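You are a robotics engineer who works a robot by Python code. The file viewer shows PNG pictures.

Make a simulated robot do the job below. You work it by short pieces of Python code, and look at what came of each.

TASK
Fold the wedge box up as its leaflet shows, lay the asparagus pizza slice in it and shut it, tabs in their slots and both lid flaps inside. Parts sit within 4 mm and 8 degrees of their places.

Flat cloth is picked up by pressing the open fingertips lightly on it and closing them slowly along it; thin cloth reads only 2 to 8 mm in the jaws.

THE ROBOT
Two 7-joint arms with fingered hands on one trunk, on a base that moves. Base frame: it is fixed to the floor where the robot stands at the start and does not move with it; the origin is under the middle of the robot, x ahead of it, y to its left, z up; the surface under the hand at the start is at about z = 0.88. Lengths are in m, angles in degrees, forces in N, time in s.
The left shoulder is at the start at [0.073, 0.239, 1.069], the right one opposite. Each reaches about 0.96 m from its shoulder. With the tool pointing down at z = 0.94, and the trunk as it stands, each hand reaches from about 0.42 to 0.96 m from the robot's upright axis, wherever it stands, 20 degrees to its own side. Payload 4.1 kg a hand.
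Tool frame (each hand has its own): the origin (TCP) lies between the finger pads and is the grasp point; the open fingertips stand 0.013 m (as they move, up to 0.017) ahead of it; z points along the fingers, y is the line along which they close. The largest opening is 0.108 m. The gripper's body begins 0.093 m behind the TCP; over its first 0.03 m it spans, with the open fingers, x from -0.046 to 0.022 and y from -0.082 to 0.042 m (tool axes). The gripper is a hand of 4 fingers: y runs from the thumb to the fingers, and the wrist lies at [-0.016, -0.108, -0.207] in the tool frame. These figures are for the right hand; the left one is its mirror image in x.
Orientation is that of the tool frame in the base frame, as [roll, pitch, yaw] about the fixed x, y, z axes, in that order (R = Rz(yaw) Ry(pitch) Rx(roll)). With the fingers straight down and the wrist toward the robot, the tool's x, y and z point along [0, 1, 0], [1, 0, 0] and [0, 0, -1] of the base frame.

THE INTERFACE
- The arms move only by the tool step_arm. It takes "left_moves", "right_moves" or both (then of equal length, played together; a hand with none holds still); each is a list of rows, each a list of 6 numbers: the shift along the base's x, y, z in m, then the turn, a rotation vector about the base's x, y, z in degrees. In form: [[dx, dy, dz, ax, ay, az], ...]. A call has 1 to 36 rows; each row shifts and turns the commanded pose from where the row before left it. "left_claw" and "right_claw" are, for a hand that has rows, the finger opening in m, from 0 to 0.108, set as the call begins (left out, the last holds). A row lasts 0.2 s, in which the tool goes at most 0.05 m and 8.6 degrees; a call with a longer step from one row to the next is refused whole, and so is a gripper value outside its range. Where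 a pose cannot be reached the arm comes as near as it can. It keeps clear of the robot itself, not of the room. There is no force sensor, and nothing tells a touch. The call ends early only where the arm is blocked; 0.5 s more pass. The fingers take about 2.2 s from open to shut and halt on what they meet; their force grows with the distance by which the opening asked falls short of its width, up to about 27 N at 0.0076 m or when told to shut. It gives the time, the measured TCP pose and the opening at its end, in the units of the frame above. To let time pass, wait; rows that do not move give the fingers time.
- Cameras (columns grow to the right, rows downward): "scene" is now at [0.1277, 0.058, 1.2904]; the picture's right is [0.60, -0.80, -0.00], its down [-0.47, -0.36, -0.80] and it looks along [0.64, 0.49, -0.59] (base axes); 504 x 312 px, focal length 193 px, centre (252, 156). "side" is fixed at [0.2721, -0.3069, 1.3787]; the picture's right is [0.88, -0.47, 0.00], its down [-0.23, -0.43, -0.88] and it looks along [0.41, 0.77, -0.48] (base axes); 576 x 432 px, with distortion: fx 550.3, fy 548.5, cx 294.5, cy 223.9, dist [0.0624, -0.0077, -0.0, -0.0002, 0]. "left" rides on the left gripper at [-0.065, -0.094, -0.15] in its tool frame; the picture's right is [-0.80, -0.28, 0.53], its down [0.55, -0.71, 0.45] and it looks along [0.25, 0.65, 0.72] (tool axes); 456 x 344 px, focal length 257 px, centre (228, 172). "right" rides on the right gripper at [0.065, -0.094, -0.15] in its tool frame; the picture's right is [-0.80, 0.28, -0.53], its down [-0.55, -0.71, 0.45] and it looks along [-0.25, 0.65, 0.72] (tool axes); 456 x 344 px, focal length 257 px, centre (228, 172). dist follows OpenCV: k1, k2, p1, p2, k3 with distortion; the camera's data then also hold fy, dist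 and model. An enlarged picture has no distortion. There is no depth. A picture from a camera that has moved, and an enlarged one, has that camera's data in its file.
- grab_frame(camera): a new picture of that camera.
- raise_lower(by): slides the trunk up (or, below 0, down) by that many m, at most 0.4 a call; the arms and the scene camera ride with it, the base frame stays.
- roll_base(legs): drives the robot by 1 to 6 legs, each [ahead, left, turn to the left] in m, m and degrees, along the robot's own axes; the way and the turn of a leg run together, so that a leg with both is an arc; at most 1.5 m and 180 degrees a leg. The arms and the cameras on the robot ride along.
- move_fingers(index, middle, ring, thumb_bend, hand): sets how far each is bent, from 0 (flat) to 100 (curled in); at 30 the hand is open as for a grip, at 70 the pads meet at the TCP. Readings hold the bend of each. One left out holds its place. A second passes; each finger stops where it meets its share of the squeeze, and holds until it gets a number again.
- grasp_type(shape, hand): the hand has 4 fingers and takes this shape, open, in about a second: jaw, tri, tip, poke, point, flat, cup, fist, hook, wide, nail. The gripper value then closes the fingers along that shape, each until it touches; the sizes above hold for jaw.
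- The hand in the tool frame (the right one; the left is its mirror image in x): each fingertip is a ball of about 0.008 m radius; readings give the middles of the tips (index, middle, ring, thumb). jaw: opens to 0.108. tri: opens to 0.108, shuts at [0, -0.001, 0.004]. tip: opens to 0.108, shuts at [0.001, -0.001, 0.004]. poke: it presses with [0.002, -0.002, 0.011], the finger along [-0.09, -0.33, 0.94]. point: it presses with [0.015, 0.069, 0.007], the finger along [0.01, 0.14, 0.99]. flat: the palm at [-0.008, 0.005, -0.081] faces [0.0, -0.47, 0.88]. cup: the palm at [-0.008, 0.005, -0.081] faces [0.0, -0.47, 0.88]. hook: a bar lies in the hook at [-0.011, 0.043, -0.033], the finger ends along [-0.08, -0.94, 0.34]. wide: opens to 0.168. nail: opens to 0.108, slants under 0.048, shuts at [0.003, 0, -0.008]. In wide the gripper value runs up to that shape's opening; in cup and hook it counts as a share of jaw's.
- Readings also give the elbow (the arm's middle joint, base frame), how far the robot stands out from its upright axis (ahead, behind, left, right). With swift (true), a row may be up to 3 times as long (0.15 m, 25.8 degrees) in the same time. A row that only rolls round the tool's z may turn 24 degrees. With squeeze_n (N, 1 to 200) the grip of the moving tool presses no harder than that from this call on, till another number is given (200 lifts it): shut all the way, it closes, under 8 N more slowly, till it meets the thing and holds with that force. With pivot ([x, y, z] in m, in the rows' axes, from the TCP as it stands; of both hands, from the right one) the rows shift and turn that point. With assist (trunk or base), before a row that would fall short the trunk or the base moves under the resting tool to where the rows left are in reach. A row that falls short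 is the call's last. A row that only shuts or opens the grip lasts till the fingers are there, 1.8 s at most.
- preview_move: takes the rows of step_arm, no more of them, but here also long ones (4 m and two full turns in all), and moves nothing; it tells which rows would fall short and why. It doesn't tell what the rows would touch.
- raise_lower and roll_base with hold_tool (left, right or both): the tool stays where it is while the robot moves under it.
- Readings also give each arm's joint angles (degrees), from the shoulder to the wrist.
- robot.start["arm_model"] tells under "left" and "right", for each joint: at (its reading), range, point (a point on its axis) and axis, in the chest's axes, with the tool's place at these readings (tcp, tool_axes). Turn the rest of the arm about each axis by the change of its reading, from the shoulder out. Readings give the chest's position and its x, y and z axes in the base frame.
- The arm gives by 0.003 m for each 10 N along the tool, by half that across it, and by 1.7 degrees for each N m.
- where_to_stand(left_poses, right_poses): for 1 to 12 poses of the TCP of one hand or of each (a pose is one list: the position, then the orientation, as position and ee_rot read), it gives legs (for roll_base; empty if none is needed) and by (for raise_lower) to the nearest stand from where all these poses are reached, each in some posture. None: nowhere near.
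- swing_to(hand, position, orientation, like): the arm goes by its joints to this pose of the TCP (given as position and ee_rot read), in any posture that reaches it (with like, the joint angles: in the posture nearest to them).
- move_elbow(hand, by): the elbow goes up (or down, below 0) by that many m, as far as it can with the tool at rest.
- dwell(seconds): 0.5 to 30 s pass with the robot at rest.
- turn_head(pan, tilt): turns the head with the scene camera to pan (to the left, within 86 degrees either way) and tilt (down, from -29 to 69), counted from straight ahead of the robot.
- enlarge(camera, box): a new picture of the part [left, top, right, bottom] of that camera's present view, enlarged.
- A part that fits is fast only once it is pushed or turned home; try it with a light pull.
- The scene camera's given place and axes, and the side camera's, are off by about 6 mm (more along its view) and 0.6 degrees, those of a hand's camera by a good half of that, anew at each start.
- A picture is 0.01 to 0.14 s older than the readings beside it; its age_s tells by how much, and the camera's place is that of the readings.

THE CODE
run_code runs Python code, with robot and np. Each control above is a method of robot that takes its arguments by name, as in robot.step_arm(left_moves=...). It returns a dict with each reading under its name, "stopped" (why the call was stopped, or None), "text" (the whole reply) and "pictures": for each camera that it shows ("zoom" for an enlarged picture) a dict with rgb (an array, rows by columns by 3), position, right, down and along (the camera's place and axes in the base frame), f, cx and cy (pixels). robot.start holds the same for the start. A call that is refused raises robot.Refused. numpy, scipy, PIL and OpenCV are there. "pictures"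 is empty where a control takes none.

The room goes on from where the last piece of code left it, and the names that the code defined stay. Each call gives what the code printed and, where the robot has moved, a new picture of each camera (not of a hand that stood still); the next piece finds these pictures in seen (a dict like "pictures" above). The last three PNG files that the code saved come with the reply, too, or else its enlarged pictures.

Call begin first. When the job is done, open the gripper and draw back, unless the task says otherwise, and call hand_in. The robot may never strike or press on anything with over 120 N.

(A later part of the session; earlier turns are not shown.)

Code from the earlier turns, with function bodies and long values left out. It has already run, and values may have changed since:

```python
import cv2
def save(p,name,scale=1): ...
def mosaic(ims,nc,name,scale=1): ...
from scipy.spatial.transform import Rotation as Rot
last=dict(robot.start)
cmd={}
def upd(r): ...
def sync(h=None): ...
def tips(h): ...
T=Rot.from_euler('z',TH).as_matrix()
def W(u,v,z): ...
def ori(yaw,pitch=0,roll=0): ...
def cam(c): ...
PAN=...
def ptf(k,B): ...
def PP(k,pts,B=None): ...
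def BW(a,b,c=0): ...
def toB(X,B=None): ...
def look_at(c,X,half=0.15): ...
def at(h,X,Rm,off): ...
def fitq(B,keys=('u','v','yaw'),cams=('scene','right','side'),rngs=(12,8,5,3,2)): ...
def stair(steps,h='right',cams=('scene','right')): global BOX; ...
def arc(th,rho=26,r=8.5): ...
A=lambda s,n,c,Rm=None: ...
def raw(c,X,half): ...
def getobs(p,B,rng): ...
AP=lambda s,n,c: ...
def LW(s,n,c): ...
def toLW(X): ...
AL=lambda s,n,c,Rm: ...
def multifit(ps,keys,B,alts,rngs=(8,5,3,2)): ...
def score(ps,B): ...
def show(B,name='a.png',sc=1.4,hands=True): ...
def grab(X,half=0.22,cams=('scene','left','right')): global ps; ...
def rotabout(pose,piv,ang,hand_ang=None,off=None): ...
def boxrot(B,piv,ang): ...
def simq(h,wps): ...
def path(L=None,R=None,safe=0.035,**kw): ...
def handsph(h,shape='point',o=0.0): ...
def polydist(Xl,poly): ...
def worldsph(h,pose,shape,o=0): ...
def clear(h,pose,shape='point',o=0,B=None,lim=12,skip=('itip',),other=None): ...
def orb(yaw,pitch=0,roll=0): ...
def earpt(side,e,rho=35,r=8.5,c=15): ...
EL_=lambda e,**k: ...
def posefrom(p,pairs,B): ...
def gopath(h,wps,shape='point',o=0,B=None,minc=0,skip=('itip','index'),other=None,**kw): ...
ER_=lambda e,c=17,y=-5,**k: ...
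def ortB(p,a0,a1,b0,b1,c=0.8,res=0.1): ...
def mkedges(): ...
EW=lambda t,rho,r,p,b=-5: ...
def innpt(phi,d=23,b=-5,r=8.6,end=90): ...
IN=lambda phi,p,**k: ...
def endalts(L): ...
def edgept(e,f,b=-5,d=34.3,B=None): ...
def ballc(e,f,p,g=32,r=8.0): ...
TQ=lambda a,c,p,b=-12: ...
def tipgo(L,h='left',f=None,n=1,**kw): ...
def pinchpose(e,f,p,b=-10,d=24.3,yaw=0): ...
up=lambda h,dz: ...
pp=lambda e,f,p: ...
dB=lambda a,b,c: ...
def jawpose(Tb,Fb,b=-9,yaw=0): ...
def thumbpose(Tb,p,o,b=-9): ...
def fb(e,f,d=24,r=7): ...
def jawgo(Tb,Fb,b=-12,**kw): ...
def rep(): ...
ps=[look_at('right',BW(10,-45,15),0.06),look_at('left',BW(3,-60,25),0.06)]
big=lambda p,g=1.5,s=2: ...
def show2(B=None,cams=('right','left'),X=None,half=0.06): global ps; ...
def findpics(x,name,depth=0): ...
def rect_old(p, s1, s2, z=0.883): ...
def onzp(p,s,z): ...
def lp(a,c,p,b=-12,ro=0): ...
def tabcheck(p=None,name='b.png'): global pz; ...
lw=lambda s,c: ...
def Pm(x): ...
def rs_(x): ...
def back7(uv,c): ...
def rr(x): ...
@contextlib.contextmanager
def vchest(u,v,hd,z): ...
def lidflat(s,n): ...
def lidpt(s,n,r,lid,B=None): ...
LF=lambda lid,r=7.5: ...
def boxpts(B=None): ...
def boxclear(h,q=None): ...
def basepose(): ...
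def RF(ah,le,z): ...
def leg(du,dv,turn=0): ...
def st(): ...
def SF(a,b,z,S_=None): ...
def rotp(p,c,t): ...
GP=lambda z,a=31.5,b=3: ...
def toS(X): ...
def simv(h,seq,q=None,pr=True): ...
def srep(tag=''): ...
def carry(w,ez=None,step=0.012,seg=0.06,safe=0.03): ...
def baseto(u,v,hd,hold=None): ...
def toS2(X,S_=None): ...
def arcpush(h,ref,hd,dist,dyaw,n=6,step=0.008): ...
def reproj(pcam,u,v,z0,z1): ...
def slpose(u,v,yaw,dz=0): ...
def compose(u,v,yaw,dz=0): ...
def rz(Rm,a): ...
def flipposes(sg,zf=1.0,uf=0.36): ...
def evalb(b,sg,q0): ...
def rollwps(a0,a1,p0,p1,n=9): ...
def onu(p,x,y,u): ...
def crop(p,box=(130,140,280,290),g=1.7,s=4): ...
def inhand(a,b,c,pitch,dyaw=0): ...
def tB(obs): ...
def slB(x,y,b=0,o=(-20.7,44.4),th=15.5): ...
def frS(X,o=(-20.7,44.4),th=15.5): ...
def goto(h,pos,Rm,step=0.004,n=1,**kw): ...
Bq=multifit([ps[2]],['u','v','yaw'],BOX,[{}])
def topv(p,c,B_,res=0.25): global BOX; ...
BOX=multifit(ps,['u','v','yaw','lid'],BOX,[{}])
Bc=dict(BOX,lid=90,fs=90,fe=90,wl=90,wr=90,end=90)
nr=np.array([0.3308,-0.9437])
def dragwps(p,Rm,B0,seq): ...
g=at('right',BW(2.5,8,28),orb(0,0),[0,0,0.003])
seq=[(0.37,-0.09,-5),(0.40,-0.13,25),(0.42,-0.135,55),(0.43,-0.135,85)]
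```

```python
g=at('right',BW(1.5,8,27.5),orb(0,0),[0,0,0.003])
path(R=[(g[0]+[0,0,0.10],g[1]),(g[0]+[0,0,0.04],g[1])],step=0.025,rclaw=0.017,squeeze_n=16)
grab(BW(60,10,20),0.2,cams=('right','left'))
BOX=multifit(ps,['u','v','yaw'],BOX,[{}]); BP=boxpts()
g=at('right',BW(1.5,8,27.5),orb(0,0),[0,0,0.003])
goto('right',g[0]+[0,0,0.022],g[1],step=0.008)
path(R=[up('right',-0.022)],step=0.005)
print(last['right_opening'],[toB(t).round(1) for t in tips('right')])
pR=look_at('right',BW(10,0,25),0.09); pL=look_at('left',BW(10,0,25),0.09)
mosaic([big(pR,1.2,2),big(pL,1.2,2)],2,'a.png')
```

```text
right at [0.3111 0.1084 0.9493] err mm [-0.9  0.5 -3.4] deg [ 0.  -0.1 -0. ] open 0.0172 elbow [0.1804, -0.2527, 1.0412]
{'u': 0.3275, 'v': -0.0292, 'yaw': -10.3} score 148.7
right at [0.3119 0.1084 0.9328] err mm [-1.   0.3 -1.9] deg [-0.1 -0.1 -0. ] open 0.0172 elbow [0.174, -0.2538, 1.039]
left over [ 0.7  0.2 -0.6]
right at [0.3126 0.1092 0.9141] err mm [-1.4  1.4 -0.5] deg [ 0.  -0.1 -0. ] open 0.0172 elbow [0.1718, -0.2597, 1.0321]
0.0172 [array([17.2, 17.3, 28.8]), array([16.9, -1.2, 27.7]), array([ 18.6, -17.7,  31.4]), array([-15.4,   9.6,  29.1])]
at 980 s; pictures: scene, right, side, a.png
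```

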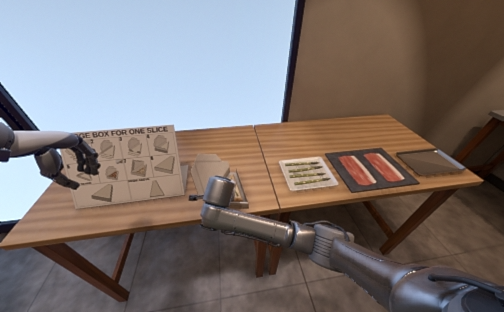

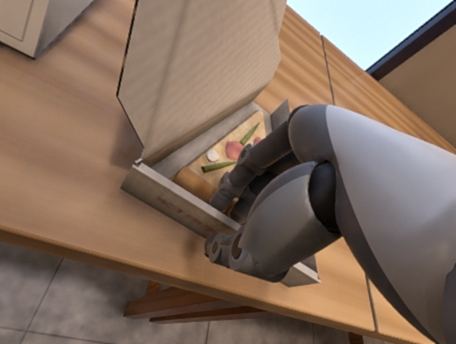

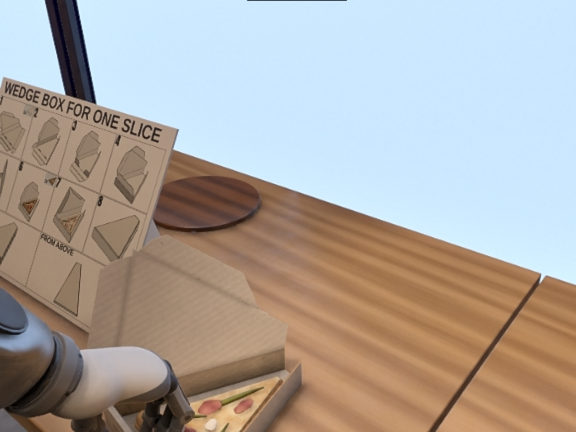

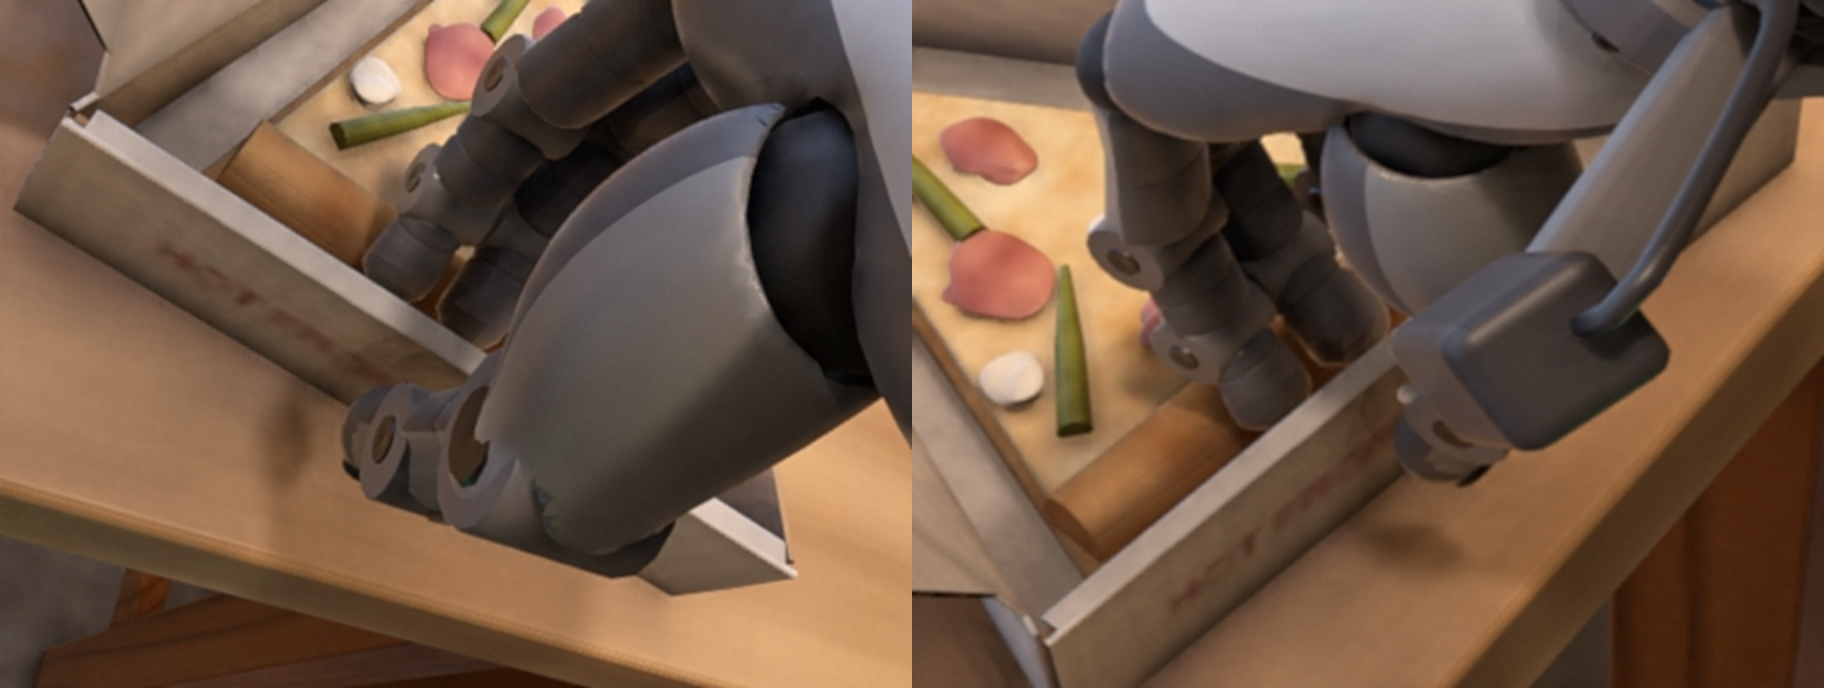

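```python
path(R=[(cmd['right'][0]+dB(1,0,-1.5),cmd['right'][1])],quiet=True)
upd(robot.step_arm(right_moves=[[0,0,0,0,0,0]],right_claw=0.0,squeeze_n=14)); upd(robot.dwell(seconds=0.5))
print(last['right_opening'],[toB(t).round(1) for t in tips('right')])
B0=dict(BOX); g0=(cmd['right'][0].copy(),cmd['right'][1].copy())
path(R=dragwps(*g0,B0,[(0.37,-0.06,-8),(0.40,-0.11,10),(0.41,-0.125,30)]),step=0.008,astep=3)
print(last['right_opening'])
grab(W(0.48,-0.07,0.92),0.22,cams=('scene','side','left','right'))
BOX=multifit(ps,['u','v','yaw','lid'],dict(BOX,u=0.41,v=-0.125,yaw=30),[{},{'yaw':25},{'yaw':20}]); BP=boxpts(); show(BOX,sc=1.2,hands=False)
```

```text
0.0016 [array([ 9.8, 18.3, 24.6]), array([10.3, -0.8, 24.8]), array([  9.9, -19.4,  28.1]), array([-7.9, 10.5, 26.2])]
right at [0.4225 0.0514 0.9118] err mm [-0.   0.5 -1.3] deg [-0.1  0.1 -0.4] open 0.0015 elbow [0.2469, -0.3672, 1.103]
0.0015
{'u': 0.4099, 'v': -0.1268, 'yaw': 25.7, 'lid': -23.4} score 283.49
at 987 s; pictures: scene, right, side, a.png
```

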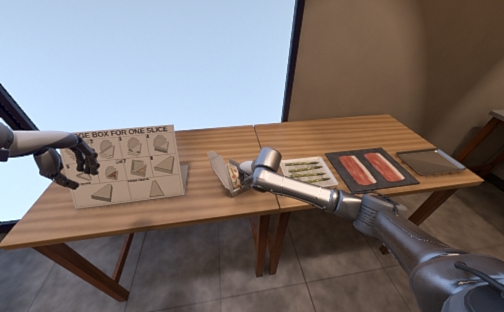

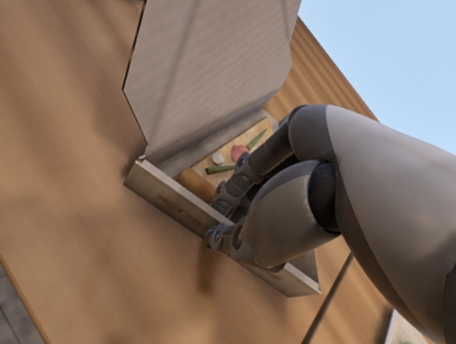

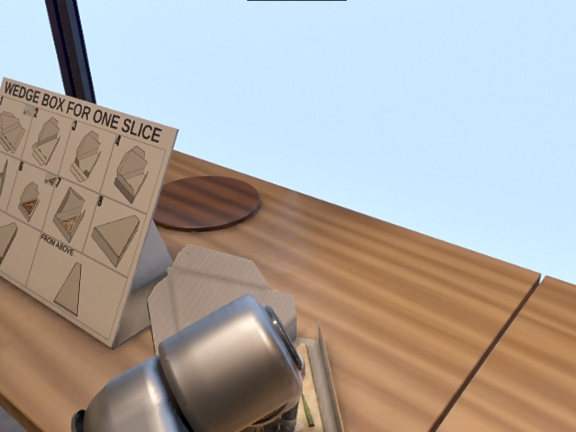

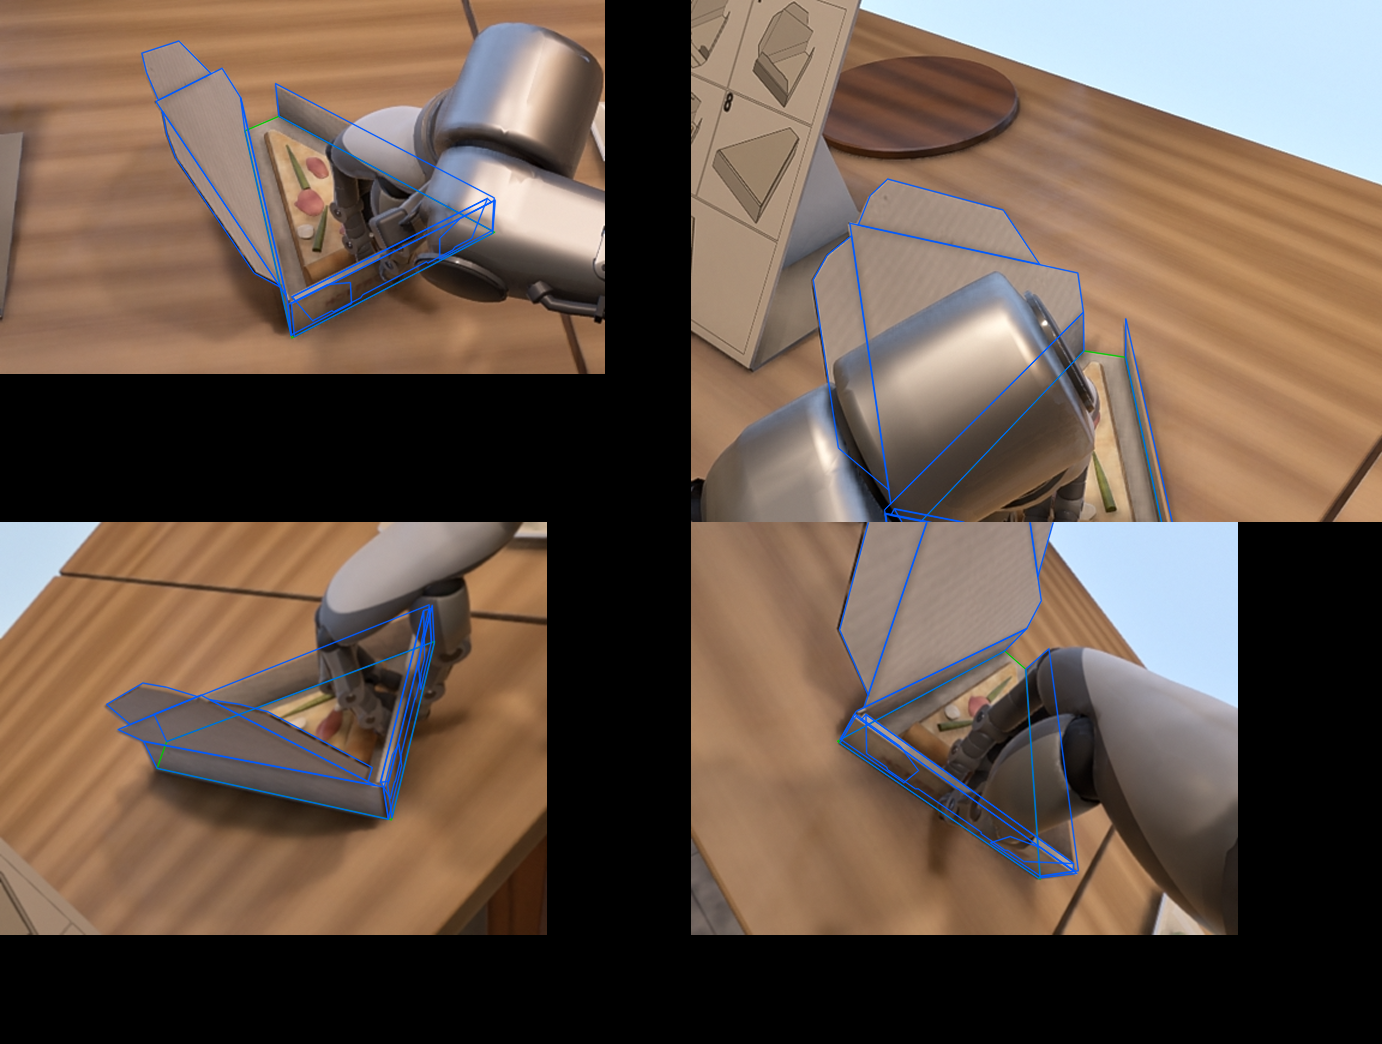

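```python
path(R=dragwps(*g0,B0,[(0.42,-0.135,50),(0.425,-0.138,70),(0.43,-0.138,89)]),step=0.008,astep=3)
p,Rm=cmd['right']
path(R=[(p,Rot.from_euler('z',-3,degrees=True).as_matrix()@Rm)],quiet=True)
upd(robot.step_arm(right_moves=[[0,0,0,0,0,0]],right_claw=0.016)); upd(robot.dwell(seconds=0.5))
path(R=[up('right',0.04)],step=0.006)
path(R=[(W(0.44,-0.20,1.03),ori(70,0))],step=0.025); st()
grab(W(0.42,-0.04,0.95),0.22,cams=('scene','side','left','right'))
BOX=multifit(ps,['u','v','yaw','lid'],dict(BOX,u=0.43,v=-0.138,yaw=85),[{},{'yaw':81}]); BP=boxpts(); show(BOX,sc=1.2,hands=False)
```

```text
right at [0.4407 0.0402 0.9114] err mm [-0.9  0.4 -1.7] deg [ 0.2  0.1 -0.1] open 0.0025 elbow [0.2938, -0.3321, 1.1832]
right at [0.4433 0.0405 0.9521] err mm [ 1.7  0.7 -1. ] deg [ 0.1  0.  -0. ] open 0.0171 elbow [0.3043, -0.3463, 1.2004]
right at [ 0.4835 -0.0127  1.0288] err mm [ 0.4  1.2 -1.2] deg [-0.3  0.1  0.2] open 0.0171 elbow [0.3079, -0.4083, 1.244]
q [ 58.  51. -53.  90.  90. -60. -25.] elbow [ 0.126 -0.496  1.244] leaf 0.313 box 0.173
{'u': 0.4301, 'v': -0.1391, 'yaw': 83.3, 'lid': -22.8} score 369.24
at 998 s; pictures: scene, right, side, a.png
```

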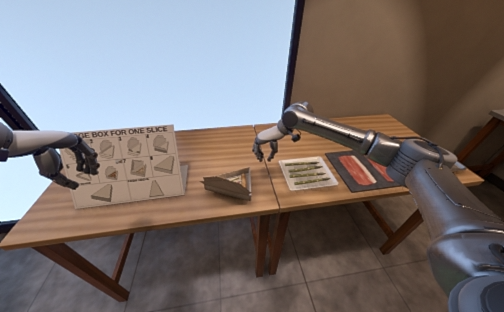

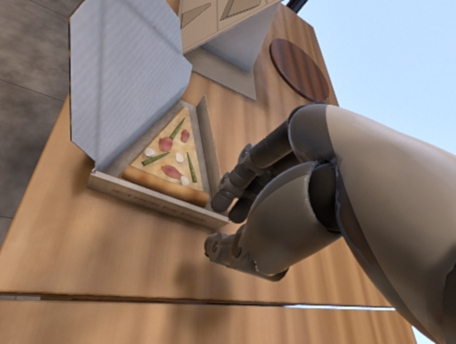

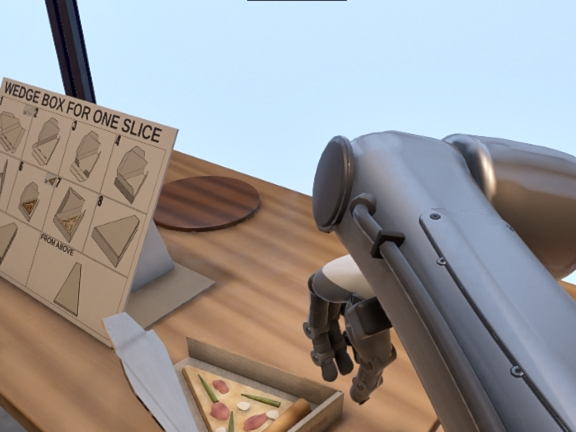

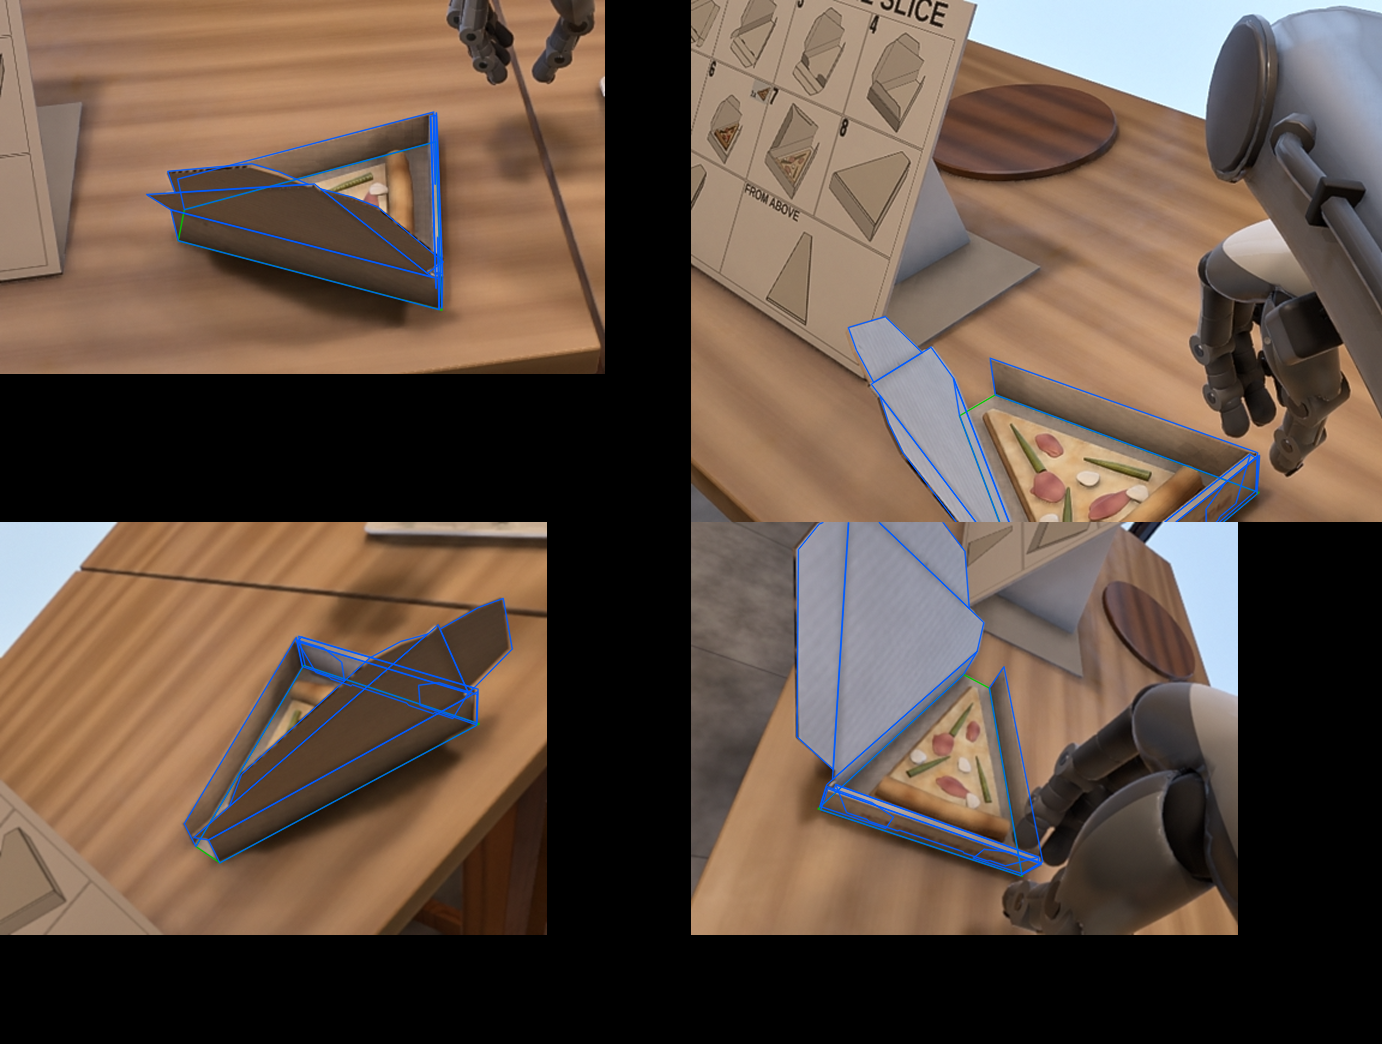

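```python
path(R=[(BW(85,-55,150),orb(0,-8))],step=0.025); st()
grab(BW(80,10,20),0.2,cams=('scene','left','right'))
BOX=multifit(ps,['u','v','yaw','lid'],BOX,[{}]); BP=boxpts()
Bq=multifit([ps[2]],['u','v','yaw'],BOX,[{}])
pR=look_at('right',BW(15,0,5),0.10)
mosaic([topv(ps[2],5,Bq),big(pR,1.3,2.2)],2,'a.png')
```

```text
right at [0.4783 0.1363 1.0304] err mm [-1.3  0.9 -1.8] deg [-0.   0.1 -0.1] open 0.0171 elbow [0.3035, -0.2131, 1.2663]
q [ 74.  26. -58.  58.  92. -70. -41.] elbow [ 0.197 -0.314  1.266] leaf 0.15 box 0.145
{'u': 0.4292, 'v': -0.1389, 'yaw': 83.2, 'lid': -22.7} score 270.42
{'u': 0.4289, 'v': -0.1389, 'yaw': 83.1} score 97.6
at 1000 s; pictures: scene, right, side
```

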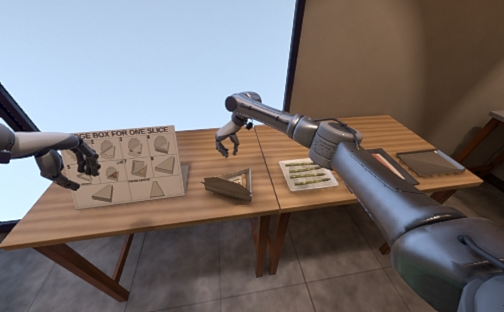

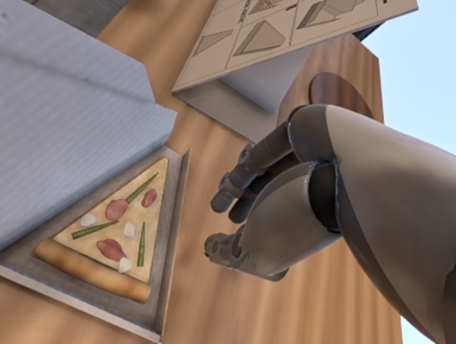

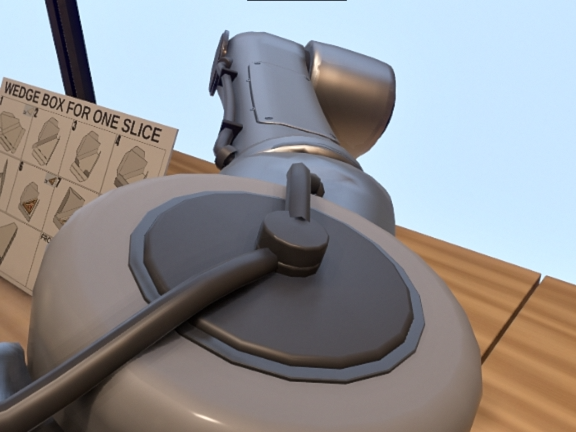

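```python
tv=topv(ps[2],5,Bq)
path(R=[(BW(120,-65,120),orb(0,-16))],step=0.025); st()
print('cam',toB(np.array(cam('right')['position'])).round(0))
pz=look_at('right',BW(10,0,5),0.09)
im=np.clip(ortB(pz,-12,40,-85,85,c=0.8,res=0.14)*1.5,0,255).astype('uint8')
save(tv,'a.png'); save(im,'b.png'); save(big(pz,1.4,2.2),'c.png')
```

```text
right at [0.4806 0.1738 1.0011] err mm [ 1.7  2.2 -1.1] deg [-0.1 -0.  -0.1] open 0.0171 elbow [0.2462, -0.0905, 1.2866]
q [ 82.   7. -61.  23.  90. -72. -54.] elbow [ 0.192 -0.179  1.287] leaf 0.1 box 0.128
cam [ 75.  -1. 289.]
at 1001 s; pictures: scene, right, side, a.png, b.png, c.png
```

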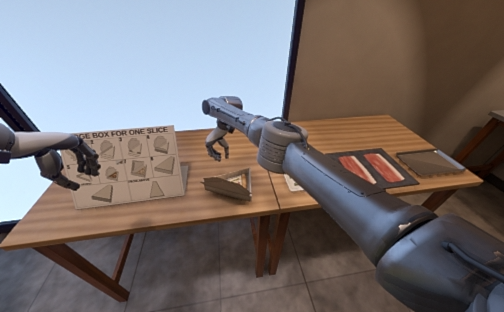

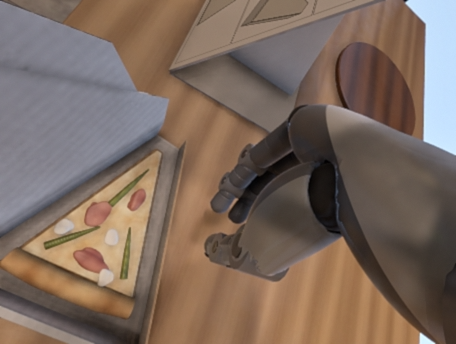

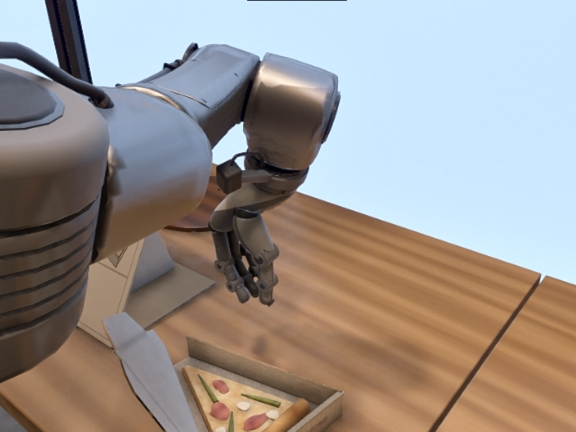

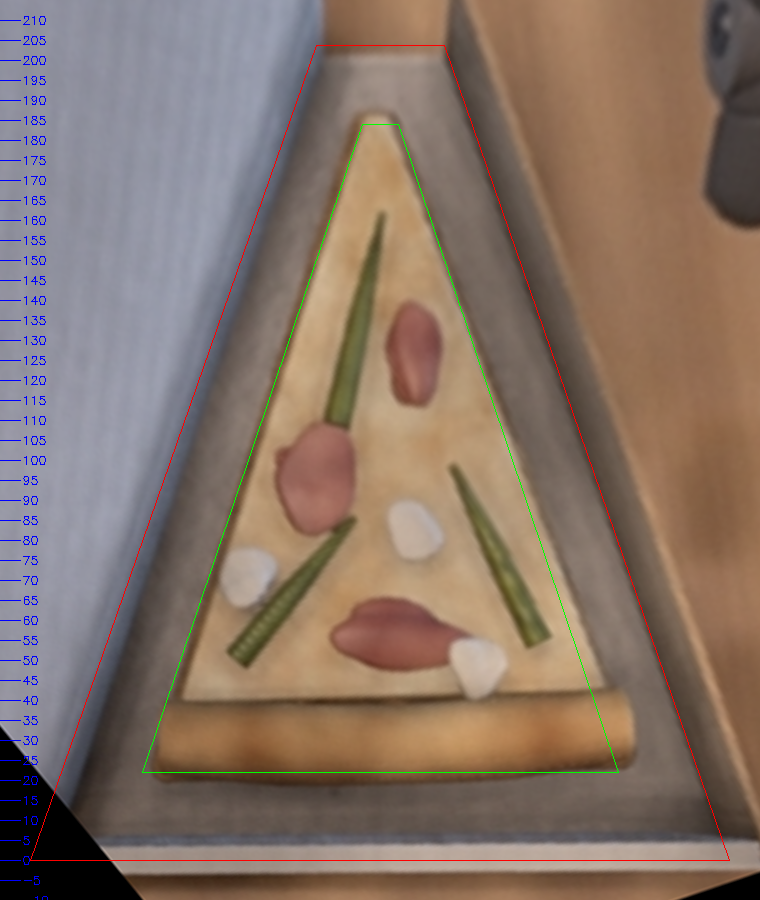

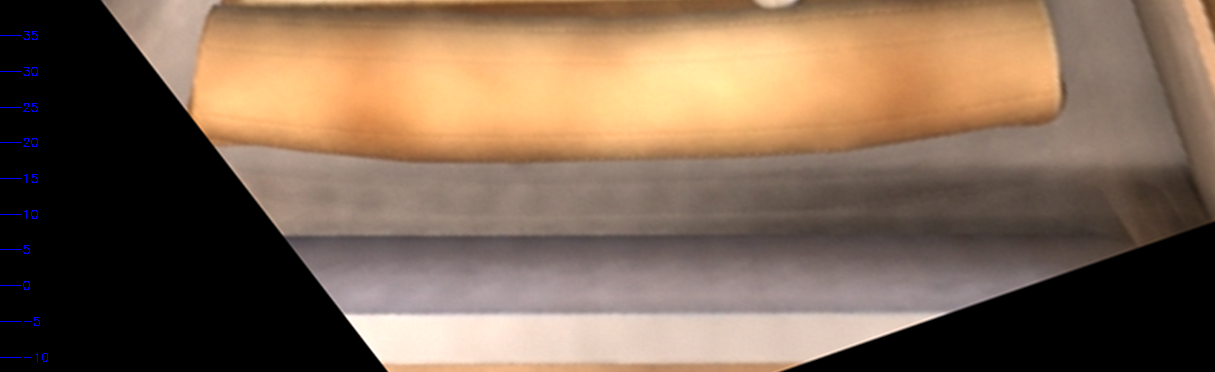

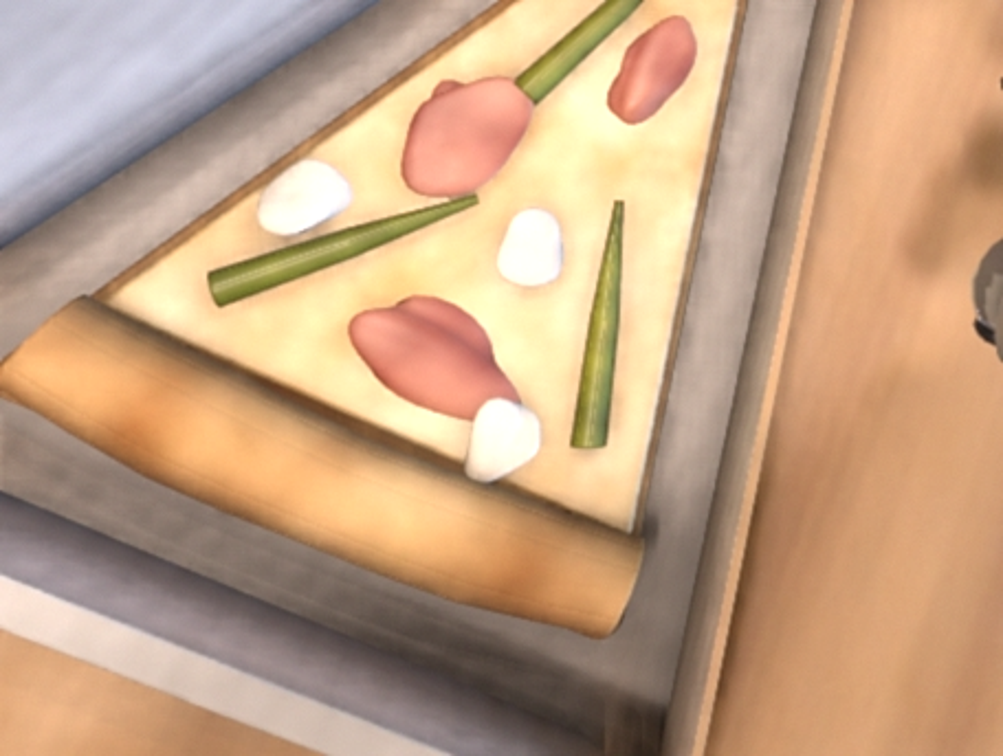

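```python
path(R=[(BW(40,-50,150),orb(-10,0)),(W(0.40,-0.25,1.06),ori(50,15))],step=0.03)
upd(robot.move_elbow(hand='right',by=-0.12)); sync('right'); st()
FL={'fe':(np.array([19,119.2]),np.array([0.624,0.7814]),np.array([-0.7814,0.624])),'fs':(np.array([234,73.]),np.array([-0.5411,0.841]),np.array([0.841,0.5411]))}
def flp(k,t,d,off,B=None):
    o,e,n=FL[k]; return PP(k if d>=0 else 'lid',[*(o+e*t+n*d),off],B or BOX)
def lidax(B=None):
    """s, r, n (inner normal) unit vectors"""
    Rm=ptf('lid',B or BOX)[0]; return Rm@[0.9437,-0.3308,0],Rm@[0.3308,0.9437,0],Rm@[0,0,1.]
def frame(z,y):
    z=np.array(z,float); z/=np.linalg.norm(z); y=np.array(y,float); y=y-z*(y@z); y/=np.linalg.norm(y); return np.c_[np.cross(y,z),y,z]
def toL(X,B=None):
    B=B or BOX; s,r,n=lidax(B); d=(np.array(X)-lidpt(0,36.4,0,B['lid'],B))*1000; return np.array([d@s,d@r,d@n])
def toF(k,X,B=None):
    Rm,t=ptf(k,B or BOX); x=(np.array(X)-t)@Rm*1000; o,e,n=FL[k]; return np.array([(x[:2]-o)@e,(x[:2]-o)@n,x[2]])
def holdR(B,tilt=25,t=100,d=-17,back=0):
    s,r,n=lidax(B); a=np.radians(tilt); Rm=frame(s*np.cos(a)-r*np.sin(a),n)
    return (flp('fe',t,d,0,B)-Rm@[0,0,0.003+back],Rm)
def pushL(B,th,t=110,d=22,pitch=50,yaw=-25,off=-8.3,o=0.108):
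    Rm=ori(yaw,pitch); return at('left',flp('fs',t,d,off,dict(B,fs=th)),Rm,[-0.009,0.061,0.004])
B5=dict(BOX,lid=5)
print('right'); simv('right',[(None,holdR(BOX,back=0.09),None),(None,holdR(BOX),None),(None,holdR(B5),None),(None,holdR(dict(BOX,lid=40)),None)])
for B_ in(BOX,B5,dict(BOX,lid=40)): print(clear('right',holdR(B_),'jaw',0.0,B_,skip=('itip','mtip','rtip','ttip'),lim=25))
print('left',last['left_joint angles']); simv('left',[(None,(W(0.27,0.10,1.15),ori(-25,30)),None)]+[(None,pushL(B5,th),None) for th in(0,45,98)])
for th in(0,45,98): print(th,clear('left',pushL(B5,th),'tri',0.108,dict(B5,fs=th),skip=('itip',),lim=25,other=('right',holdR(B5),'jaw',0)))
```

```text
right at [ 0.4648 -0.0763  1.058 ] err mm [-0.8 -0.8 -2. ] deg [ 0.1  0.2 -0.2] open 0.0171 elbow [0.2502, -0.5291, 1.2279]
q [ 29.  46. -18. 111.  65. -64.  -8.] elbow [ 0.017 -0.523  1.108] leaf 0.404 box 0.2
right
[-0.28 -0.05  3.1   1.33] [ 0.28 -0.13  1.04] [-11. -12. -10. 129.  18. -39.  28.] err 0.0 leaf 0.396 box 0.106 elb [-0.23 -0.2   0.95] 
[-0.28 -0.05  3.1   1.33] [ 0.33 -0.06  1.  ] [ -5. -18. -10. 115.  15. -31.  25.] err 0.0 leaf 0.308 box 0.018 elb [-0.2  -0.16  0.96] 
[-0.28 -0.05  3.1   1.33] [ 0.37 -0.08  1.01] [ 10. -21.   2. 113.   9. -61.  47.] err 0.0 leaf 0.308 box 0.024 elb [-0.12 -0.14  0.98] 
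[-0.28 -0.05  3.1   1.33] [ 0.42 -0.11  0.99] [ 28. -14.  17.  99.  17. -87.  69.] err 0.0 leaf 0.311 box 0.053 elb [-0.01 -0.17  1.01] 
{'lid': ('index', 8), 'fe': ('index', 8)}
{'lid': ('index', 8), 'fe': ('index', 8)}
{'lid': ('index', 8), 'fe': ('index', 8)}
left [31.7, 66.3, -3.1, 139.9, 73.7, -94.5, 38.7]
[-0.28 -0.05  3.1   1.33] [0.27 0.1  1.15] [  24.  -21.    3.  141.    7. -101.  -22.] err 1.1 leaf 0.289 box 0.197 elb [-0.05  0.06  1.01] 
[-0.28 -0.05  3.1   1.33] [0.38 0.03 0.99] [  5. -18.  -2. 111.  32. -42. -45.] err 0.0 leaf 0.147 box 0.028 elb [-0.15  0.08  0.97] 
[-0.28 -0.05  3.1   1.33] [0.39 0.03 0.99] [  8. -19.  -1. 108.  32. -41. -45.] err 0.0 leaf 0.137 box 0.013 elb [-0.14  0.07  0.97] 
[-0.28 -0.05  3.1   1.33] [0.4  0.01 0.97] [  8. -19.  -2. 104.  32. -38. -47.] err 0.0 leaf 0.134 box -0.007 elb [-0.14  0.07  0.97] 
0 {'fs': ('mtip', 1)}
45 {'lid': ('index', 23), 'fs': ('mtip', 9)}
98 {'lid': ('index', 7), 'fs': ('index', 7)}
at 1005 s; pictures: scene, right, side
```

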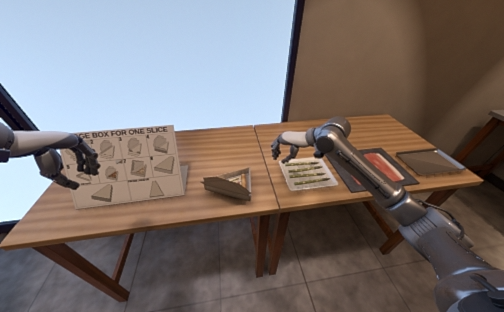

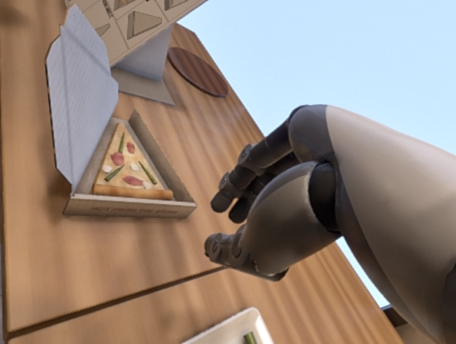

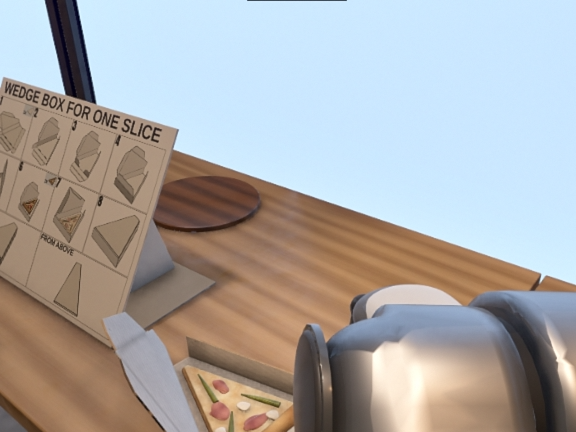

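```python
w0=holdR(BOX,back=0.10)
simv('right',[(None,w0,1.10),(None,holdR(BOX),None),(None,holdR(B5),None),(None,holdR(dict(BOX,lid=40)),None)])
path(R=[(w0[0]+T@[0.01,-0.04,0.01],w0[1]),w0],step=0.025,astep=7,rclaw=0.04); st()
e=last['right_elbow'][2]
if e<1.07: upd(robot.move_elbow(hand='right',by=float(1.10-e))); sync('right'); st()
goto('right',*holdR(BOX,back=0.06),step=0.015)
grab(BW(60,60,90),0.22,cams=('scene','left','right'))
BOX=multifit(ps,['u','v','yaw','lid'],BOX,[{}]); BP=boxpts()
print([toL(t).round(1) for t in tips('right')]); show(BOX,sc=1.2,hands=True)
```

```text
[-0.28 -0.05  3.1   1.33] [ 0.28 -0.14  1.04] [-11. -11.  -9. 131.  19. -40.  29.] err 0.0 leaf 0.404 box 0.116 elb [-0.24 -0.21  0.95] -> [-10. -21.  -2. 132.  26. -48.  14.] box 0.116
[-0.28 -0.05  3.1   1.33] [ 0.33 -0.06  1.  ] [ -5. -21.  -8. 115.  18. -33.  19.] err 0.0 leaf 0.308 box 0.018 elb [-0.2  -0.14  0.97] 
[-0.28 -0.05  3.1   1.33] [ 0.37 -0.08  1.01] [ 10. -21.   2. 113.   9. -61.  47.] err 0.0 leaf 0.308 box 0.024 elb [-0.12 -0.14  0.98] 
[-0.28 -0.05  3.1   1.33] [ 0.42 -0.11  0.99] [ 28. -14.  17.  99.  17. -87.  69.] err 0.0 leaf 0.311 box 0.053 elb [-0.01 -0.17  1.01] 
right at [ 0.3107 -0.0192  1.0387] err mm [-0.5  0.3 -1.5] deg [ 0.   0.  -0.1] open 0.0396 elbow [-0.1106, -0.3488, 0.9474]
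q [-11.   1. -17. 129.   6. -33.  50.] elbow [-0.237 -0.279  0.947] leaf 0.409 box 0.118
q [ 18.  53. -62. 119. -56. -48. 159.] elbow [-0.06  -0.56   1.093] leaf 0.409 box 0.119
right at [0.3202 0.016  1.0256] err mm [ 0.2 -0.3  1. ] deg [-0.1  0.2 -0. ] open 0.0396 elbow [0.1439, -0.5027, 1.0546]
left over [ 0.2 -0.3  1. ]
{'u': 0.431, 'v': -0.1383, 'yaw': 83.6, 'lid': -23.0} score 222.33
[array([  4.4, 122.5,  27.2]), array([ -3.9, 106.9,  27.5]), array([-14.6,  91.8,  27.7]), array([ -0.9, 114. , -28. ])]
at 1012 s; pictures: scene, right, side, a.png
```

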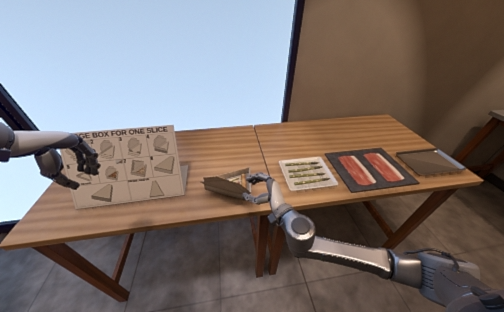

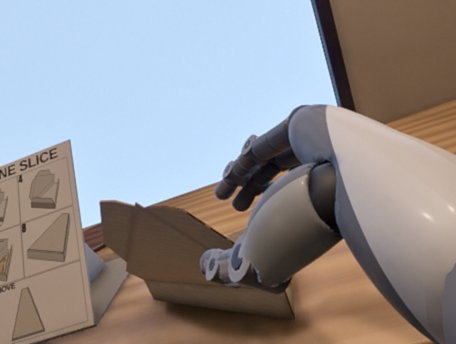

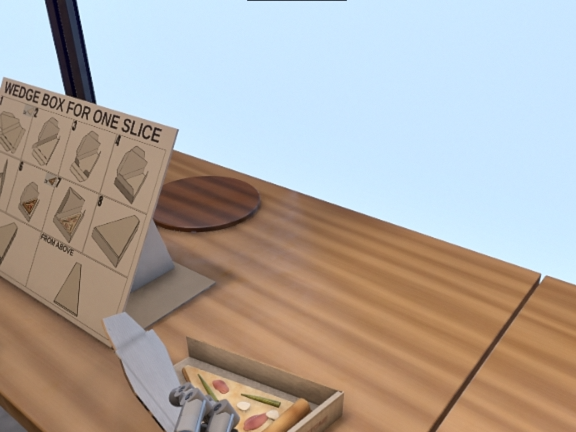

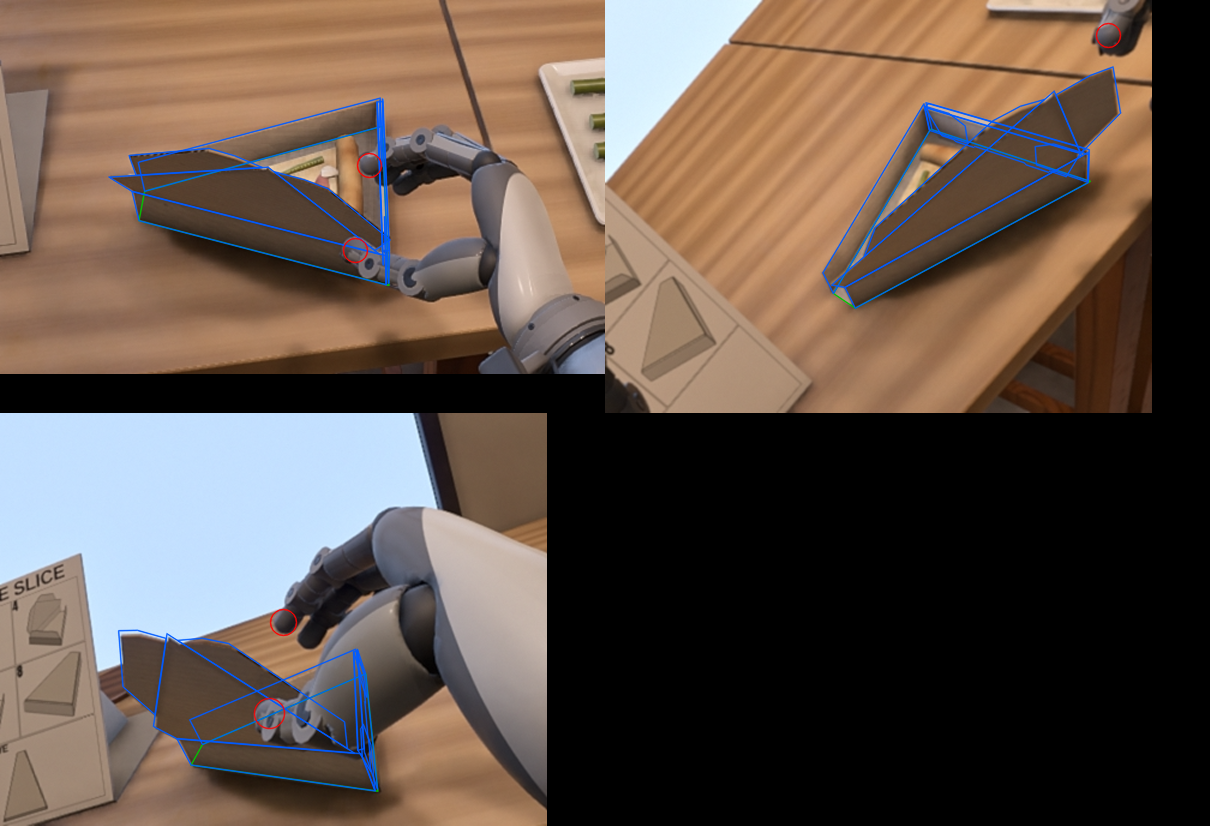

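```python
st(); B5=dict(BOX,lid=5)
simv('right',[(None,holdR(BOX),None),(None,holdR(B5),None),(None,holdR(dict(BOX,lid=40)),None)])
if last['right_joint angles'][6]>140:
    upd(robot.move_elbow(hand='right',by=-0.06)); sync('right'); st()
goto('right',*holdR(BOX),step=0.01)
print([toL(t).round(1) for t in tips('right')],[toF('fe',t).round(1) for t in tips('right')])
upd(robot.step_arm(right_moves=[[0,0,0,0,0,0]],right_claw=0.0,squeeze_n=20)); upd(robot.dwell(seconds=0.5))
print(last['right_opening'],[toL(t).round(1) for t in tips('right')]); st()
grab(BW(60,60,90),0.22,cams=('scene','left','right','side'))
BOX=multifit(ps,['u','v','yaw','lid'],BOX,[{}]); BP=boxpts(); show(BOX,sc=1.2,hands=False)
```

```text
q [ 16.  45. -58. 113. -55. -44. 153.] elbow [-0.062 -0.519  1.055] leaf 0.37 box 0.08
[-0.28 -0.05  3.1   1.32] [ 0.33 -0.06  1.  ] [ 21.  37. -59. 103. -56. -42. 154.] err 0.0 leaf 0.307 box 0.018 elb [-0.03 -0.47  1.03] 
[-0.28 -0.05  3.1   1.32] [ 0.37 -0.08  1.01] [ 31.  44. -62. 109. -16. -43. 153.] err 0.0 leaf 0.308 box 0.024 elb [ 0.02 -0.5   1.09] 
[-0.28 -0.05  3.1   1.32] [ 0.42 -0.1   0.99] [ 47.  52. -71. 103.  34. -30. 152.] err 0.0 leaf 0.311 box 0.053 elb [ 0.08 -0.52  1.18] 
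q [  6.  34. -43. 114. -49. -33. 134.] elbow [-0.123 -0.475  0.998] leaf 0.369 box 0.079
right at [0.335  0.0714 1.003 ] err mm [1.2 1.1 1.9] deg [-0.1  0.1 -0.3] open 0.0396 elbow [0.0735, -0.4232, 0.9791]
left over [-0.8 -1.1 -1.3]
[array([58.3, 95.1, 26.1]), array([50. , 79.5, 26.6]), array([39.3, 64.4, 27. ]), array([ 52.7,  86.1, -29. ])] [array([107.4, -18.6,  26.1]), array([ 89.9, -15.9,  26.6]), array([ 72.1, -10.8,  27. ]), array([ 97. , -16.3, -29. ])]
0.0 [array([57.8, 96.2,  4.4]), array([50.9, 79.4,  5.7]), array([39.4, 64.6,  4.9]), array([53.9, 88.3, -7.9])]
q [  9.  25. -43. 103. -54. -30. 135.] elbow [-0.101 -0.418  0.977] leaf 0.31 box 0.02
{'u': 0.4277, 'v': -0.1384, 'yaw': 83.0, 'lid': -22.5} score 281.26
at 1018 s; pictures: scene, right, side, a.png
```

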